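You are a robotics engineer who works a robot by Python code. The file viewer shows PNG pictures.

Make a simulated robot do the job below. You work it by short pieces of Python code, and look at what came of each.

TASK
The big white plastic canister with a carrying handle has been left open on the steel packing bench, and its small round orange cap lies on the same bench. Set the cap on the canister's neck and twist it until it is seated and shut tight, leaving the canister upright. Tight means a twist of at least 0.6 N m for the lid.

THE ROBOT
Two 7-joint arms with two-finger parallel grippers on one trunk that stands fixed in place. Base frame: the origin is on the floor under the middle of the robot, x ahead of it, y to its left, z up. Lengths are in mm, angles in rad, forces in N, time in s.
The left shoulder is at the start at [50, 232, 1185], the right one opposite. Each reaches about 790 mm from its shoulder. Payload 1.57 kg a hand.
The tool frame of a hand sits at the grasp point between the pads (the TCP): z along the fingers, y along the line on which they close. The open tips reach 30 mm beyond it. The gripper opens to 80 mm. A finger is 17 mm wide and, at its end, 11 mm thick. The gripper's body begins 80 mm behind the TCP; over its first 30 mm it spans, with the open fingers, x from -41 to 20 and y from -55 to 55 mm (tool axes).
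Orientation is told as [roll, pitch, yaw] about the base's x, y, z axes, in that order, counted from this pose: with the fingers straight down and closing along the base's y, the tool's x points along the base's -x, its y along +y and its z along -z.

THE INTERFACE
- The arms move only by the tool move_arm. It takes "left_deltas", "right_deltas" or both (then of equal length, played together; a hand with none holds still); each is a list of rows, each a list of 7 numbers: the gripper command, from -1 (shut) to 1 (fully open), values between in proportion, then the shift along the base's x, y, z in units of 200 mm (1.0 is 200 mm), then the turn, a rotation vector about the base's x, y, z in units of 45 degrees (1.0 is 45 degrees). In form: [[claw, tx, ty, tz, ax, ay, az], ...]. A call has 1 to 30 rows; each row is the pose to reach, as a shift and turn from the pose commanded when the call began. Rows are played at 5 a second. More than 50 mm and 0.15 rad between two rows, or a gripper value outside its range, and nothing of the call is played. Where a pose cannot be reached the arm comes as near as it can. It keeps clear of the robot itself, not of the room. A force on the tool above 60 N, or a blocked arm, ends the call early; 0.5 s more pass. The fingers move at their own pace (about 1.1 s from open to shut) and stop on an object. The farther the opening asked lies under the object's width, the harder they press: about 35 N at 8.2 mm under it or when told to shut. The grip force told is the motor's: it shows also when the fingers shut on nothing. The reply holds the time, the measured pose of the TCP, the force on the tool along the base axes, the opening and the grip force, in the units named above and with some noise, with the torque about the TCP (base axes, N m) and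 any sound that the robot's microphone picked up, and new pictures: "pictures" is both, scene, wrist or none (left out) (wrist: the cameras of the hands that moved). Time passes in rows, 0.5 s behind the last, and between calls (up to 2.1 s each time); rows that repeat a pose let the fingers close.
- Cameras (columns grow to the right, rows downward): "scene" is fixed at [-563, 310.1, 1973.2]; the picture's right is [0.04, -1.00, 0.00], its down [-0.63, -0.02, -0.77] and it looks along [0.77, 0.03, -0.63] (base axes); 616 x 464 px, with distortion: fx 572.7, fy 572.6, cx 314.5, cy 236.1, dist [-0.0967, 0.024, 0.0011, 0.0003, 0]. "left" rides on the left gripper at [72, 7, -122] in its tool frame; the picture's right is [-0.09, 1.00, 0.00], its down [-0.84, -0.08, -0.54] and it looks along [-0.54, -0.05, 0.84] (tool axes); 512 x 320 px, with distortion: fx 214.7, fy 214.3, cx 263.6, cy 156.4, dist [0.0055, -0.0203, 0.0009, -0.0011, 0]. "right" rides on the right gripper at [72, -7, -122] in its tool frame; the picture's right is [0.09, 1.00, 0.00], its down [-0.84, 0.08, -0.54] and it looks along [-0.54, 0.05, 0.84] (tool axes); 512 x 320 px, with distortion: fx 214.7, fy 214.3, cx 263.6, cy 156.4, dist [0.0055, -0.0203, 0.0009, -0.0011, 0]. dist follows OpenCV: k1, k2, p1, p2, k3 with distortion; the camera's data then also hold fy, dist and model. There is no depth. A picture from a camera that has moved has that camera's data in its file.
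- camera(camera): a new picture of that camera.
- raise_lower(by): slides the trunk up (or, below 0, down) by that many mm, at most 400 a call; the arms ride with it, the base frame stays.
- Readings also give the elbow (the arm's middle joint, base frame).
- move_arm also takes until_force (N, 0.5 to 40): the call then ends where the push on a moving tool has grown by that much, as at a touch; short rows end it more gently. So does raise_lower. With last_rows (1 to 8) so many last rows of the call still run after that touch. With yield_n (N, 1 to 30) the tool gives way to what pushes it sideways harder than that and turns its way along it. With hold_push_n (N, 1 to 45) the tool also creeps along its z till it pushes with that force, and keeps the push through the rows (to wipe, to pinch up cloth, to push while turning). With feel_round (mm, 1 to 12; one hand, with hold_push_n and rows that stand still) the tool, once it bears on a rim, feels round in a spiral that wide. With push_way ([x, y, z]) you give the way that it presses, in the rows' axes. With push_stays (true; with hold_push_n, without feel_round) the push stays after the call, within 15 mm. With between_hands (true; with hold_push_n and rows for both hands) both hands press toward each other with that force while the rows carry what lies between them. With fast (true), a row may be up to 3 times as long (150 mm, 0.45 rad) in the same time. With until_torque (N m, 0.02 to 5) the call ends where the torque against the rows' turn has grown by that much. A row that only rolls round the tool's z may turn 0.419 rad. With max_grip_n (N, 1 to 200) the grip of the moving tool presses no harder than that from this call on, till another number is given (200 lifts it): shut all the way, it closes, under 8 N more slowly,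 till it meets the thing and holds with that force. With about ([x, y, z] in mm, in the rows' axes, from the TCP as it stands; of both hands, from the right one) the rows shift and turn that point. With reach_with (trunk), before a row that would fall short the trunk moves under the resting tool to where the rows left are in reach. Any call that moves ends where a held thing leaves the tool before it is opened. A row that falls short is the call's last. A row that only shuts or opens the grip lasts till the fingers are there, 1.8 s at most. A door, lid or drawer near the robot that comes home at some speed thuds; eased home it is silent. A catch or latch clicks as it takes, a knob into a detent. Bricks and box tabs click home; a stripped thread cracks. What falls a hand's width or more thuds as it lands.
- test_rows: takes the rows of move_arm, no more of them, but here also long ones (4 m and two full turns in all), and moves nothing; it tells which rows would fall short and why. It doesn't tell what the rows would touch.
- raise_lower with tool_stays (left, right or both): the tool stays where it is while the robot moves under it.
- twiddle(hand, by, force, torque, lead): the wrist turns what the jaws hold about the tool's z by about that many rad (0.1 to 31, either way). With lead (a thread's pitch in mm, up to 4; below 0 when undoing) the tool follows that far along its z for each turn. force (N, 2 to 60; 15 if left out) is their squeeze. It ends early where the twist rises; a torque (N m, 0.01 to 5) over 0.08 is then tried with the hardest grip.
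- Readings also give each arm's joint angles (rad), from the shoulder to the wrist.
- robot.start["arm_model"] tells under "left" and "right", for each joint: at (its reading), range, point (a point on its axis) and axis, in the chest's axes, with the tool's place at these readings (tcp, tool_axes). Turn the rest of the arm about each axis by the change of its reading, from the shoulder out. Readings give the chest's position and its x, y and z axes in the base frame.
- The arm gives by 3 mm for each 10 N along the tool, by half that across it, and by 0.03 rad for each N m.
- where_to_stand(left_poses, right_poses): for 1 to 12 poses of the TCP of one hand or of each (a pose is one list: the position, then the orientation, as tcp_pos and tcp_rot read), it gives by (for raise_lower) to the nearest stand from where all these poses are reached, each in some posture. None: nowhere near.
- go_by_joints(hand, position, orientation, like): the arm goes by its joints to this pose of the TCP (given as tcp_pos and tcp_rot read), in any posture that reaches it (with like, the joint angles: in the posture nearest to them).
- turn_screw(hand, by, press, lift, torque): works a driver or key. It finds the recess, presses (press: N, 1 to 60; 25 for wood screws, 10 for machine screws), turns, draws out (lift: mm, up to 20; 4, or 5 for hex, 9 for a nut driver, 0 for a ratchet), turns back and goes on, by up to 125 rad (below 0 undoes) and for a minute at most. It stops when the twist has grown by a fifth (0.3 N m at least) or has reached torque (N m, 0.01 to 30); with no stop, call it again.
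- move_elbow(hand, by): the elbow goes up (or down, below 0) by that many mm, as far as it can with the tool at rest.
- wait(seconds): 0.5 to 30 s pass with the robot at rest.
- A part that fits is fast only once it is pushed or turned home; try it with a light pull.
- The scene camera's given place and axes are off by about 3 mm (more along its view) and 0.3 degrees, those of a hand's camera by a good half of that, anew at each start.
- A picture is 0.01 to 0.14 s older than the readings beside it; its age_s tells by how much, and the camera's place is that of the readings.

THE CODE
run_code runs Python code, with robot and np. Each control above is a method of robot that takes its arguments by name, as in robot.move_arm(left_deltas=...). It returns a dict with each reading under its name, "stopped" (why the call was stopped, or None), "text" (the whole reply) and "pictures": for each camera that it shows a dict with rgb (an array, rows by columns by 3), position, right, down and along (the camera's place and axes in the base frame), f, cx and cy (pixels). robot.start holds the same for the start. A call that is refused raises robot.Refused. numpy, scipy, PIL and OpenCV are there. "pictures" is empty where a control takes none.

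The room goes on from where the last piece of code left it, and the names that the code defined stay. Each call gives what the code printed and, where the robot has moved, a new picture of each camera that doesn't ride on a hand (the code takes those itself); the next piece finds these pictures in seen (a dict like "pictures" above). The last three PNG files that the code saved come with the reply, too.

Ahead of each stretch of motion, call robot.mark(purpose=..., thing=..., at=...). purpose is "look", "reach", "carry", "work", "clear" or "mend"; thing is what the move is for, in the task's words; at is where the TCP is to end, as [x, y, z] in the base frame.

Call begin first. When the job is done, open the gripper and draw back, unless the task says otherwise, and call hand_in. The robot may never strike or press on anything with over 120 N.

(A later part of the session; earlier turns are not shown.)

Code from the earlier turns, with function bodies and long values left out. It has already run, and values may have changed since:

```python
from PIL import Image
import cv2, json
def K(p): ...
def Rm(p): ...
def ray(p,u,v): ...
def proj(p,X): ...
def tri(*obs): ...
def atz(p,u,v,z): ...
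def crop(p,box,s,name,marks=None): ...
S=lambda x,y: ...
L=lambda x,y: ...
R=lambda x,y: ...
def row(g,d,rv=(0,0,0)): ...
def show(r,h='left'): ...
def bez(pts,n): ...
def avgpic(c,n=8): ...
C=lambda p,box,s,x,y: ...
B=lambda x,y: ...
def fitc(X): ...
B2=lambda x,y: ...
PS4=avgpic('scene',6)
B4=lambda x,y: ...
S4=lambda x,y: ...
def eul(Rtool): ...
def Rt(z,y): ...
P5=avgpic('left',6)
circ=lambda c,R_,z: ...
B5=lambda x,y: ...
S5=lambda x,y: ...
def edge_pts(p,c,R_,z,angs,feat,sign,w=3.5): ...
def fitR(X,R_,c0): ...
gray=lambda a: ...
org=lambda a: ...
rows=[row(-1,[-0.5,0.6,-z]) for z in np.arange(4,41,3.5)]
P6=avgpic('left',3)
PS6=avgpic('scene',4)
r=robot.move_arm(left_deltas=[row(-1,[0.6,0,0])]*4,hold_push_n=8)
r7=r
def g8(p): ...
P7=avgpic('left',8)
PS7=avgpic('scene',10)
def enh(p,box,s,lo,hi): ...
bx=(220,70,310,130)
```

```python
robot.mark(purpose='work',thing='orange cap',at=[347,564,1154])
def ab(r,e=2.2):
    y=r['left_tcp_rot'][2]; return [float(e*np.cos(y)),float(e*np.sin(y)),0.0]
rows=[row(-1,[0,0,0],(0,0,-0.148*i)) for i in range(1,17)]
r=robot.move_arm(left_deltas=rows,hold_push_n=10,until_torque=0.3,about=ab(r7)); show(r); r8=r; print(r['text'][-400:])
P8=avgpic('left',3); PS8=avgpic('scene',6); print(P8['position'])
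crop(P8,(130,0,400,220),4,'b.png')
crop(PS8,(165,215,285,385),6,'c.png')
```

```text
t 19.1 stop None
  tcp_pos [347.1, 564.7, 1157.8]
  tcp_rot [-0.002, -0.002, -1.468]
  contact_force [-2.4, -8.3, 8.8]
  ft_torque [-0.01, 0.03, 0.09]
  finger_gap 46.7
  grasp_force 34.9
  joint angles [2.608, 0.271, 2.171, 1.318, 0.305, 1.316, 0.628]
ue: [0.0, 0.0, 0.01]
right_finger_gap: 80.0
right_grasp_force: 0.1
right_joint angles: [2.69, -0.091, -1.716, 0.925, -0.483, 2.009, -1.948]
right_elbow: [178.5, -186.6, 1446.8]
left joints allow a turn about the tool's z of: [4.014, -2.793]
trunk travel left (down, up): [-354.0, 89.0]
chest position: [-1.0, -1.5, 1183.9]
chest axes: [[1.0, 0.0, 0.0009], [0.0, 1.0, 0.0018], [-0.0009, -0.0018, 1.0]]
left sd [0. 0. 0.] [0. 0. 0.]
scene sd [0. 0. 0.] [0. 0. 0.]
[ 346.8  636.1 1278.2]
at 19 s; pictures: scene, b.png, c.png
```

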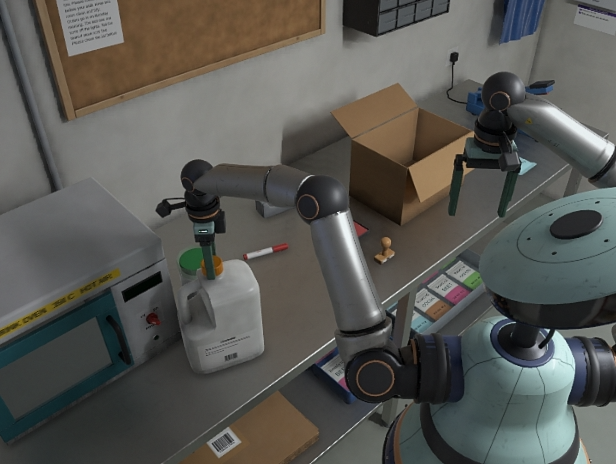

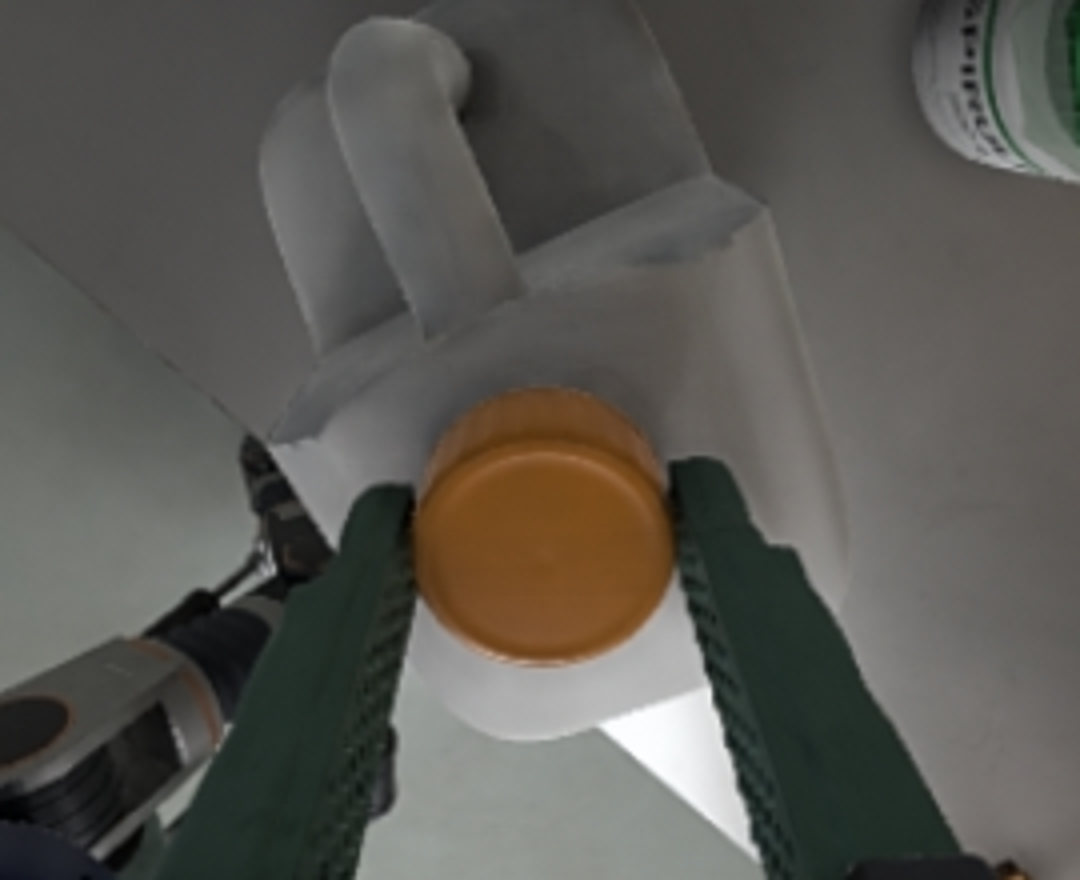

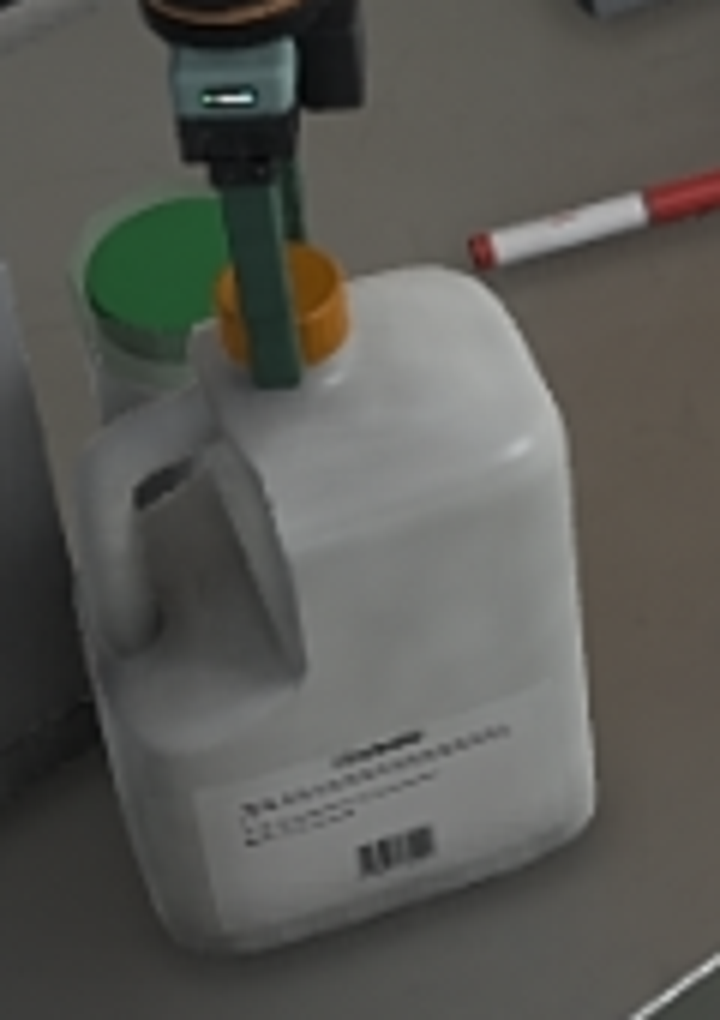

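```python
robot.mark(purpose='work',thing='orange cap',at=[347,564,1154])
rows=[row(-1,np.array([-0.35,-1.3,0])*min(1,i/3),(0,0,-0.148*i)) for i in range(1,26)]
print(robot.test_rows(left_deltas=rows)['text'])
r=robot.move_arm(left_deltas=rows,hold_push_n=14,until_torque=0.25,about=ab(r8,1.3)); show(r); r9=r; print(r['text'][-450:])
P9=avgpic('left',3); PS9=avgpic('scene',6); print(P9['position'])
crop(P9,(130,0,400,220),4,'b.png')
crop(PS9,(165,215,285,385),6,'c.png')
```

```text
every row is in reach
t 22.6 stop stopped in row 15 (left hand): the torque grew by the amount asked; the commanded pose is now the measured one
  tcp_pos [346.7, 564.2, 1156.8]
  tcp_rot [0.0, 0.003, 2.805]
  contact_force [-1.9, -2.2, 2.2]
  ft_torque [-0.01, -0.02, -0.49]
  finger_gap 46.7
  grasp_force 34.6
  joint angles [2.845, 0.473, 2.487, 1.326, -0.173, 1.292, -1.059]
ce: 0.1
right_joint angles: [2.69, -0.091, -1.716, 0.922, -0.483, 2.011, -1.948]
right_elbow: [178.5, -186.6, 1446.8]
left joints allow a turn about the tool's z of: [1.92, -4.887]
trunk travel left (down, up): [-354.0, 89.0]
chest position: [0.4, -0.7, 1184.3]
chest axes: [[1.0, 0.0, 0.0004], [0.0, 1.0, 0.0005], [-0.0004, -0.0005, 1.0]]
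stopped in row 15 (left hand): the torque grew by the amount asked; the commanded pose is now the measured one
left sd [0. 0. 0.] [0. 0. 0.]
scene sd [0. 0. 0.] [0. 0. 0.]
[ 413.8  533.7 1277.7]
at 23 s; pictures: scene, b.png, c.png
```

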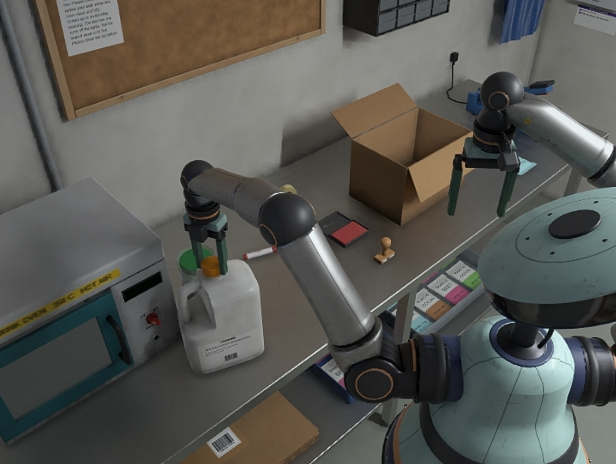

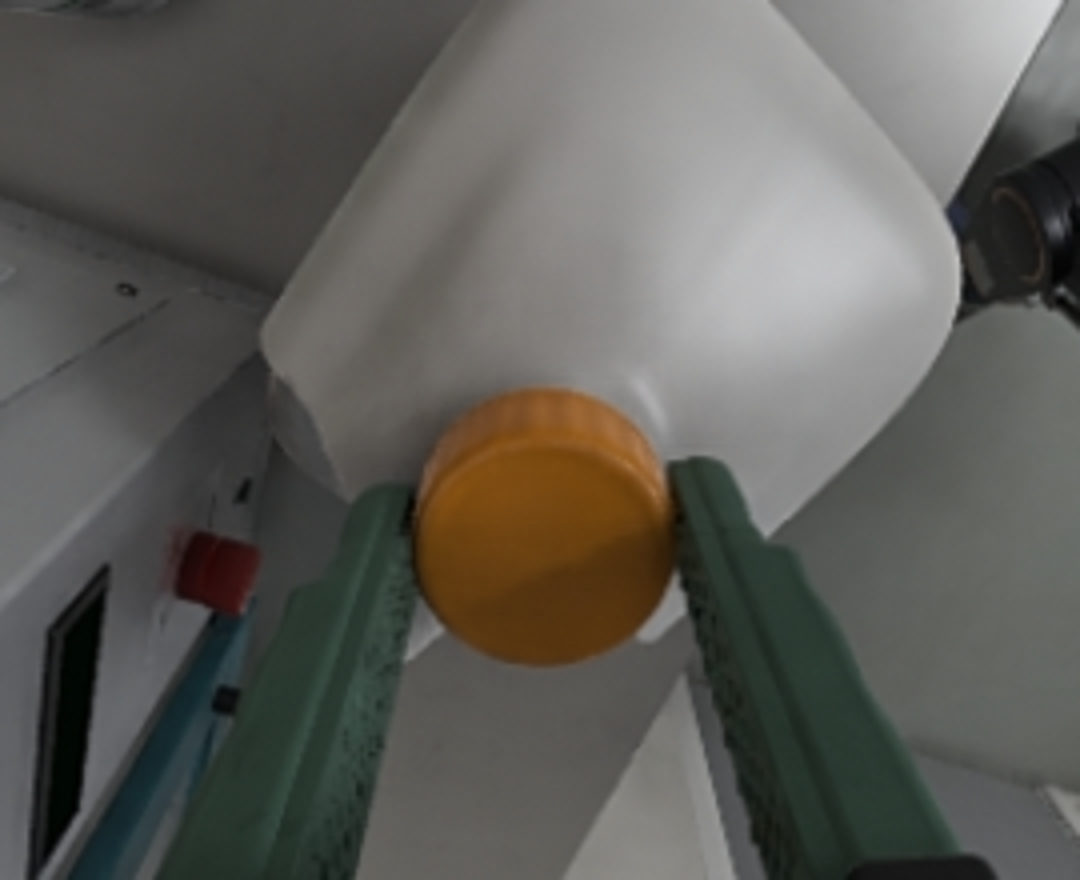

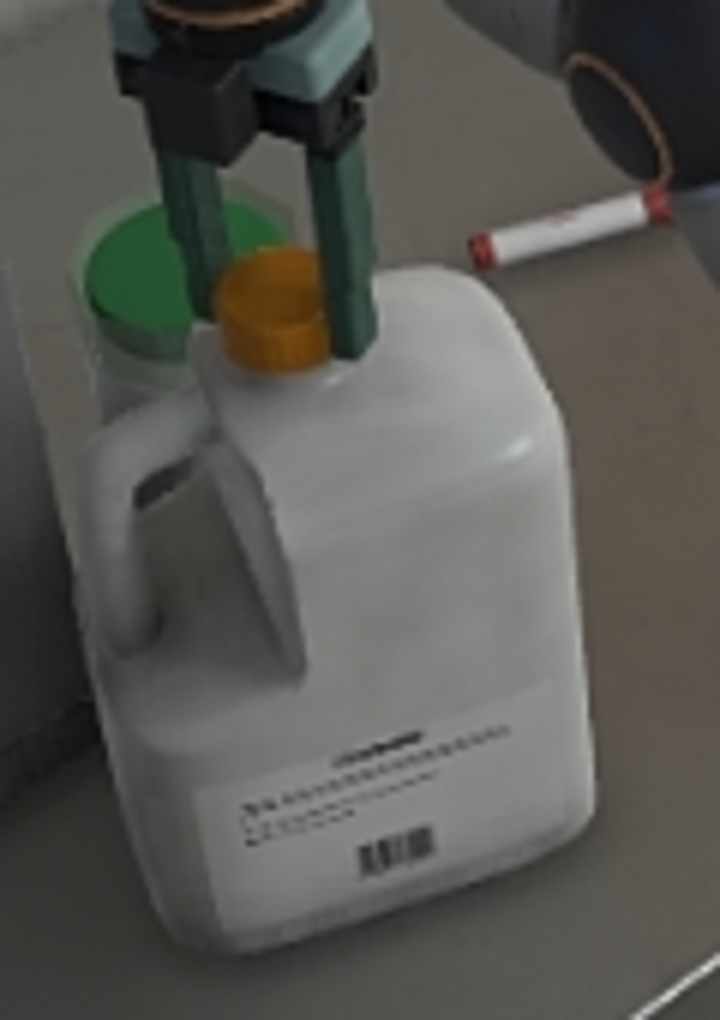

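```python
robot.mark(purpose='work',thing='orange cap',at=[347,564,1156])
rows=[row(-1,[0,0,0],(0,0,-0.015*i)) for i in range(1,7)]
r=robot.move_arm(left_deltas=rows,hold_push_n=20,until_torque=1.35); show(r); r10=r; print(r['text'][-300:])
PS10=avgpic('scene',6)
crop(PS10,(165,215,285,385),6,'c.png')
```

```text
t 24.1 stop None
  tcp_pos [346.7, 564.1, 1156.7]
  tcp_rot [0.0, 0.001, 2.752]
  contact_force [-1.8, -1.3, 19.7]
  ft_torque [-0.27, 0.22, 0.63]
  finger_gap 46.7
  grasp_force 34.6
  joint angles [2.845, 0.483, 2.496, 1.321, -0.185, 1.293, -1.107]
9, -1.716, 0.925, -0.483, 2.007, -1.948]
right_elbow: [178.5, -186.6, 1446.8]
left joints allow a turn about the tool's z of: [1.92, -4.887]
trunk travel left (down, up): [-354.0, 89.0]
chest position: [-0.9, -0.9, 1185.4]
chest axes: [[1.0, 0.0, 0.0013], [0.0, 1.0, 0.0017], [-0.0013, -0.0017, 1.0]]
scene sd [0. 0. 0.] [0. 0. 0.]
at 24 s; pictures: scene, c.png
```

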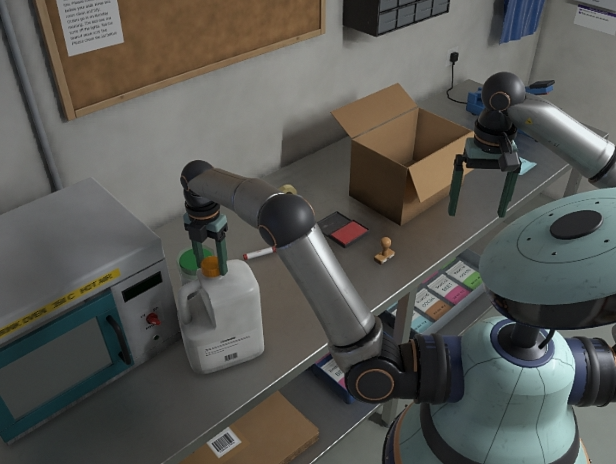

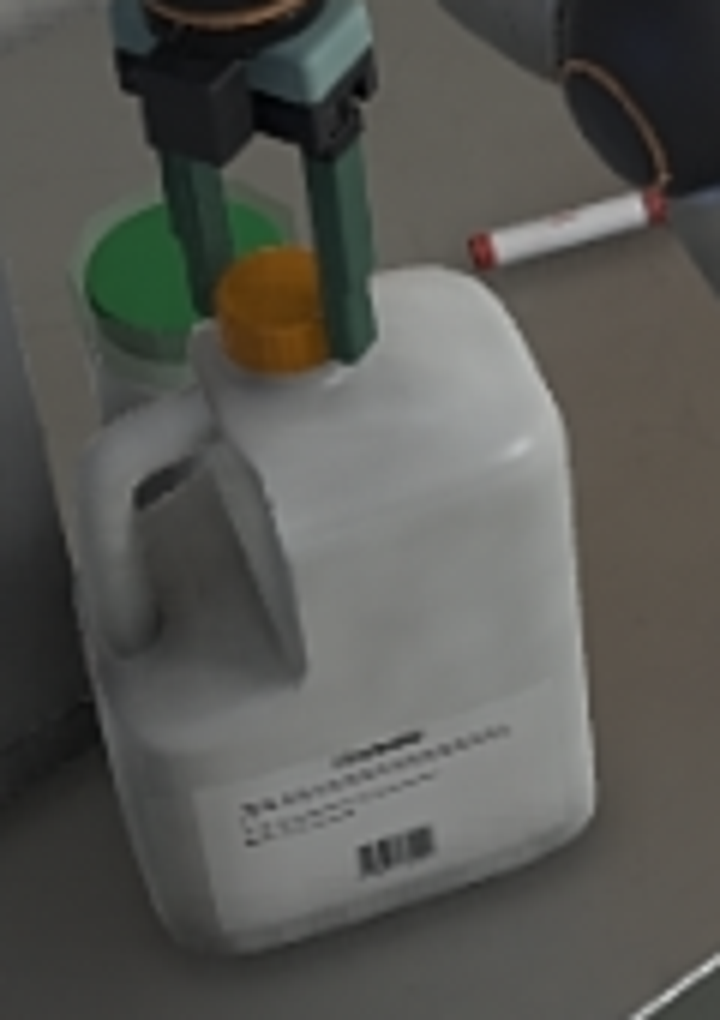

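```python
rows=[row(-1,[0,0,0],(0,0,-0.015*i)) for i in range(1,11)]
r=robot.move_arm(left_deltas=rows,hold_push_n=20,until_torque=0.33); show(r); r11=r; print(r['text'][-300:])
PS11=avgpic('scene',6); P11=avgpic('left',3)
crop(PS11,(165,215,285,385),6,'c.png'); crop(P11,(130,0,400,220),4,'b.png')
```

```text
t 28.0 stop None
  tcp_pos [346.6, 564.2, 1156.7]
  tcp_rot [0.003, 0.003, 2.613]
  contact_force [-2.9, -0.4, 18.6]
  ft_torque [-0.25, 0.2, 0.96]
  finger_gap 46.6
  grasp_force 34.9
  joint angles [2.857, 0.503, 2.519, 1.318, -0.218, 1.302, -1.225]
, -1.716, 0.925, -0.483, 2.009, -1.948]
right_elbow: [178.5, -186.6, 1446.8]
left joints allow a turn about the tool's z of: [1.745, -5.061]
trunk travel left (down, up): [-354.0, 89.0]
chest position: [-1.0, -0.9, 1185.4]
chest axes: [[1.0, 0.0, 0.0013], [0.0, 1.0, 0.0017], [-0.0013, -0.0017, 1.0]]
scene sd [0. 0. 0.] [0. 0. 0.]
left sd [0. 0. 0.] [0. 0. 0.]
at 28 s; pictures: scene, c.png, b.png
```

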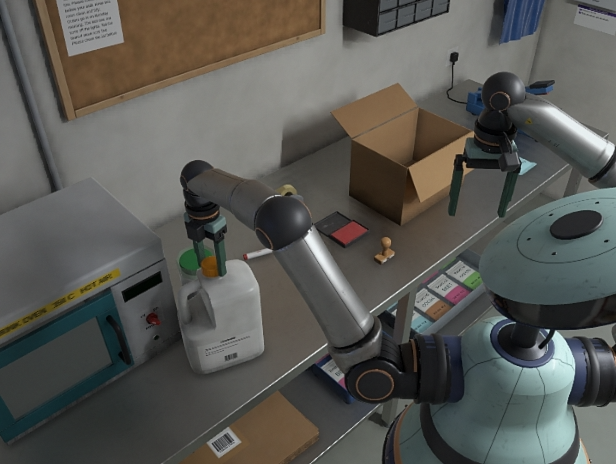

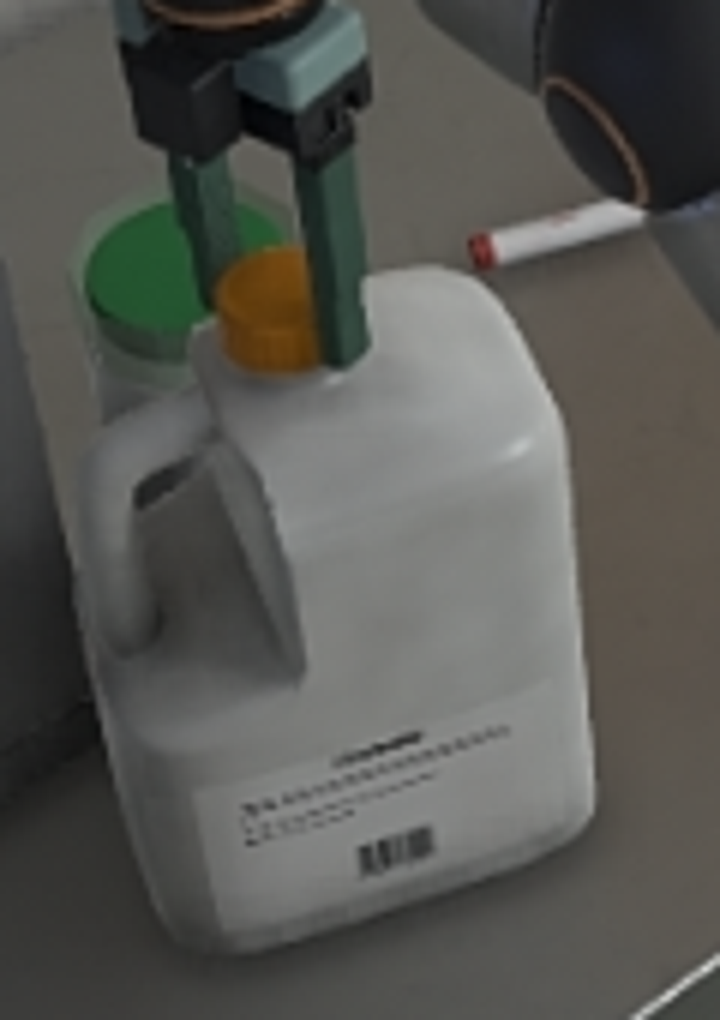

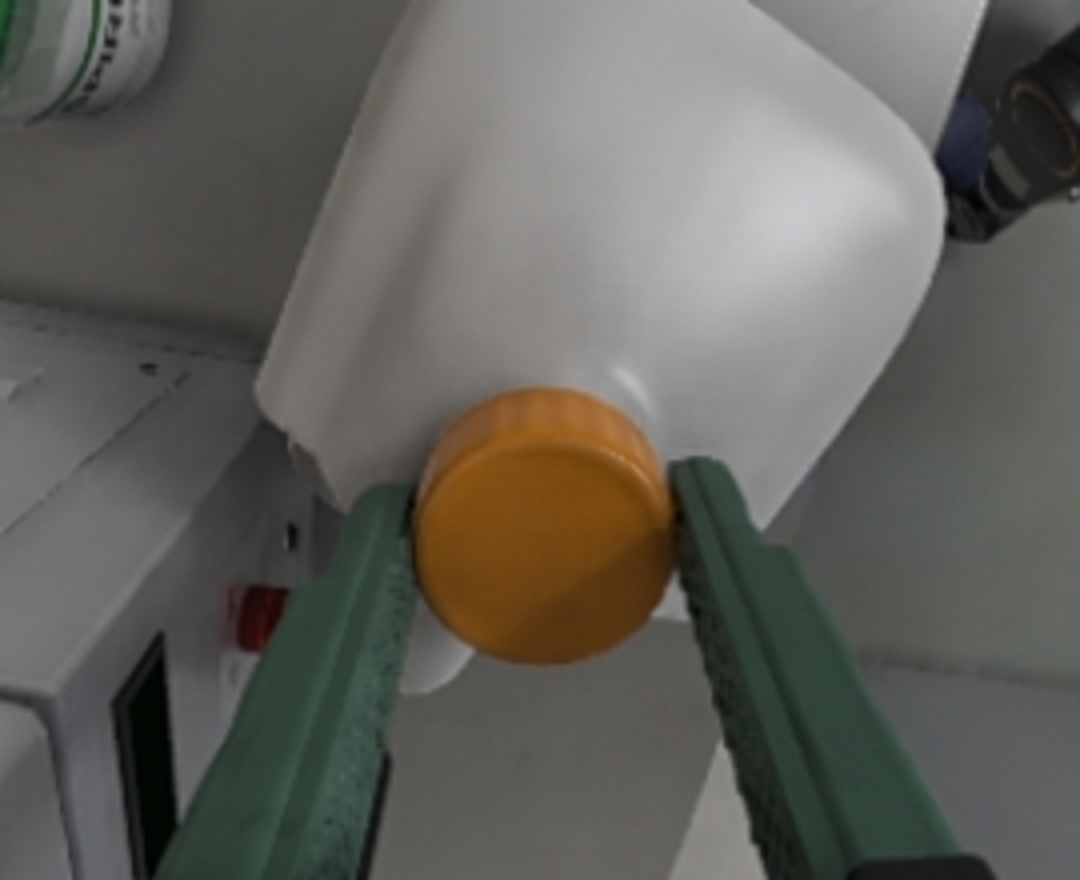

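```python
for q in (r8,r9,r10,r11): print([l for l in q['text'].split('\n') if any(w in l.lower() for w in ('sound','heard','crack','click','thud'))], [k for k in q if 'sound' in k])
robot.mark(purpose='work',thing='orange cap',at=[347,564,1157])
r=robot.move_arm(left_deltas=[row(-1,[0,0,4],(0,0,0.012)),row(-1,[0,0,8],(0,0,0.02))]); show(r)
if r['left_tcp_pos'][2]<1159.5 and r['left_contact_force'][2]<-2:
    robot.mark(purpose='clear',thing='orange cap',at=[345,530,1275])
    rows=[row(0.75,[0,0,-1.5]),row(1,[0,0,-1.5])]+[row(1,q) for s,q in bez([[0,0,0],[0,0,80],[-2,-34,118]],8)]
    r=robot.move_arm(left_deltas=rows); show(r)
PS12=avgpic('scene',6); P12=avgpic('left',3)
crop(PS12,(165,215,285,385),6,'c.png'); crop(P12,(0,0,512,320),2,'b.png')
```

```text
[] []
[] []
[] []
[] []
t 28.9 stop None
  tcp_pos [346.6, 564.3, 1156.7]
  tcp_rot [0.006, 0.001, 2.614]
  contact_force [-1.3, -4.3, 3.6]
  ft_torque [-0.01, -0.02, 0.55]
  finger_gap 46.6
  grasp_force 34.4
  joint angles [2.831, 0.468, 2.475, 1.321, -0.154, 1.293, -1.265]
scene sd [0. 0. 0.] [0. 0. 0.]
left sd [0. 0. 0.] [0. 0. 0.]
at 29 s; pictures: scene, c.png, b.png
```

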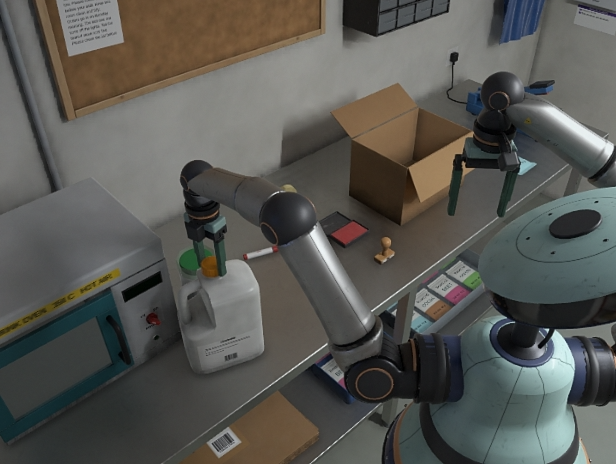

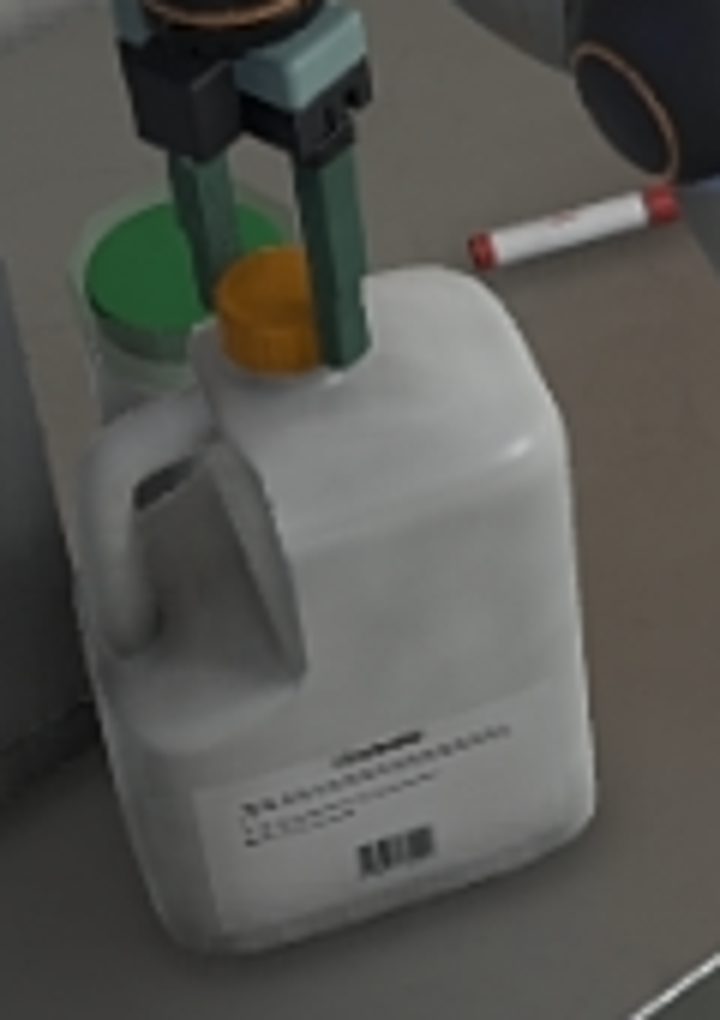

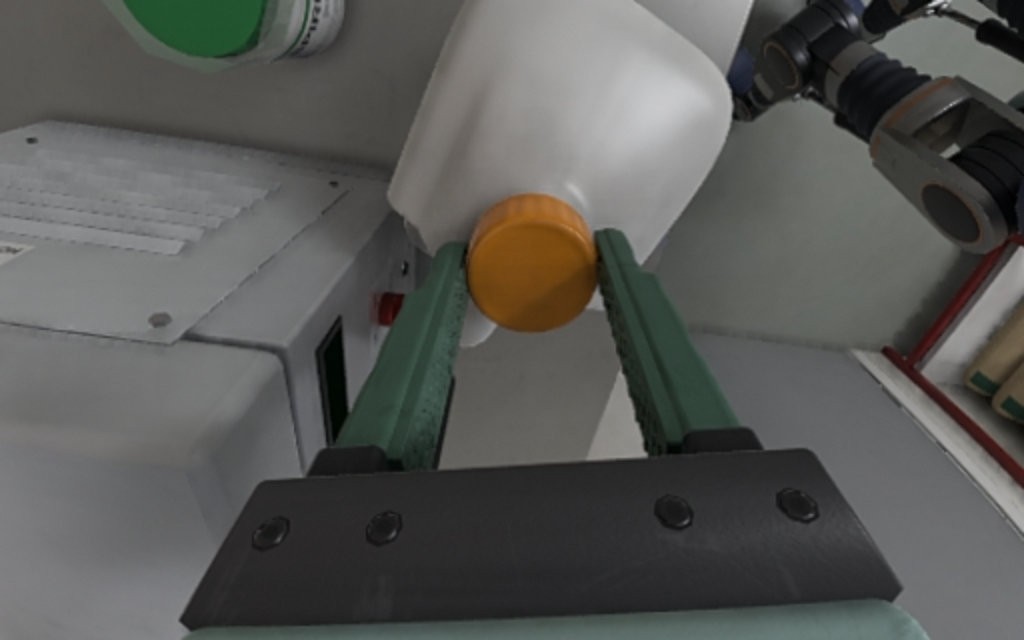

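```python
r=robot.move_arm(left_deltas=[row(-1,[0,-0.8,5],(0,0,0.012))]); show(r)
if r['left_tcp_pos'][2]<1159.5 and r['left_contact_force'][2]<-1.5:
    robot.mark(purpose='clear',thing='orange cap',at=[345,530,1275])
    rows=[row(0.75,[0,0,-1.5]),row(1,[0,0,-1.5])]+[row(1,q) for s,q in bez([[0,0,0],[0,0,80],[-2,-34,118]],8)]
    r=robot.move_arm(left_deltas=rows); show(r)
PS12=avgpic('scene',6); P12=avgpic('left',3)
crop(PS12,(165,215,285,385),6,'c.png'); crop(P12,(0,0,512,320),2,'b.png')
```

```text
t 29.5 stop None
  tcp_pos [346.6, 564.3, 1156.7]
  tcp_rot [0.007, 0.0, 2.616]
  contact_force [-2.2, -3.3, -5.0]
  ft_torque [0.14, -0.09, 0.27]
  finger_gap 46.6
  grasp_force 34.9
  joint angles [2.819, 0.447, 2.452, 1.323, -0.119, 1.293, -1.288]
t 32.1 stop None
  tcp_pos [345.3, 530.1, 1277.1]
  tcp_rot [0.001, -0.002, 2.612]
  contact_force [-0.5, -0.9, 0.3]
  ft_torque [-0.01, 0.0, -0.02]
  finger_gap 80.0
  grasp_force 0.1
  joint angles [2.681, 0.164, 2.091, 1.087, 0.318, 1.674, -1.525]
scene sd [0. 0. 0.] [0. 0. 0.]
left sd [0. 0. 0.] [0. 0. 0.]
at 32 s; pictures: scene, c.png, b.png
```

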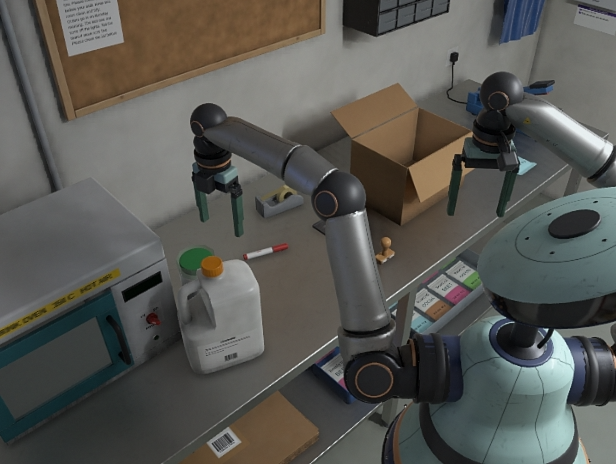

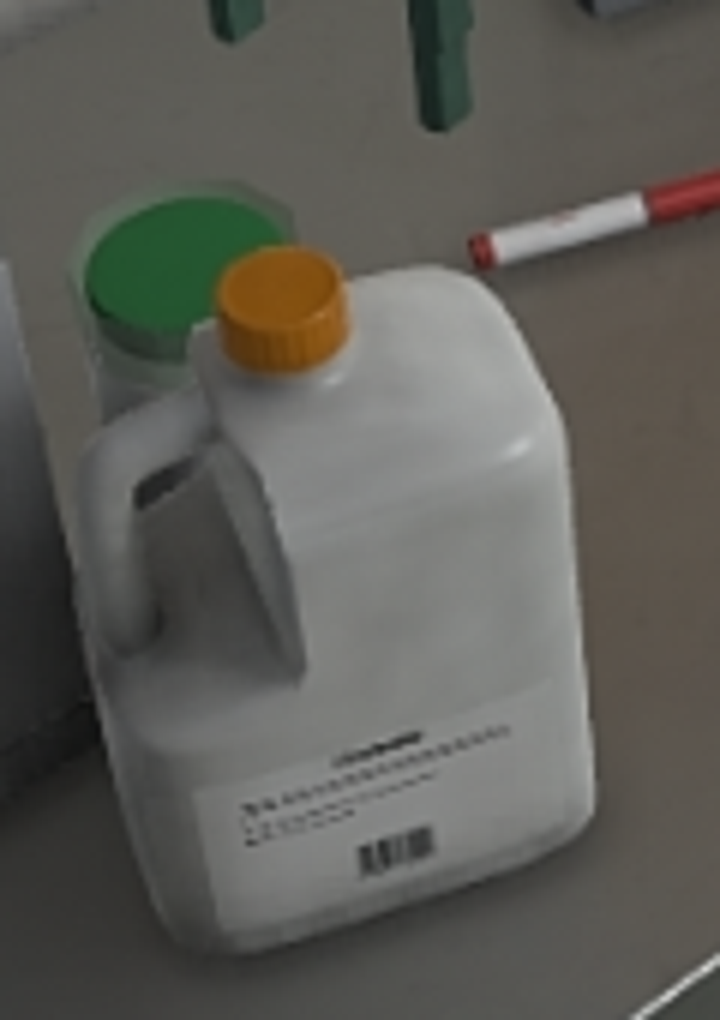

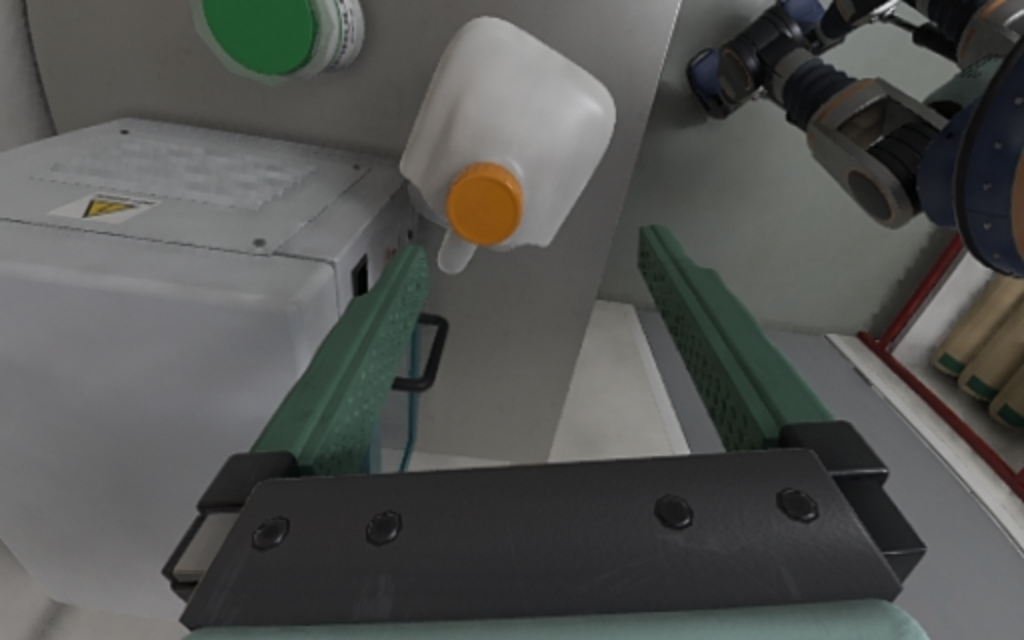

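Request:
hand_in()

```text
Handed in.
```

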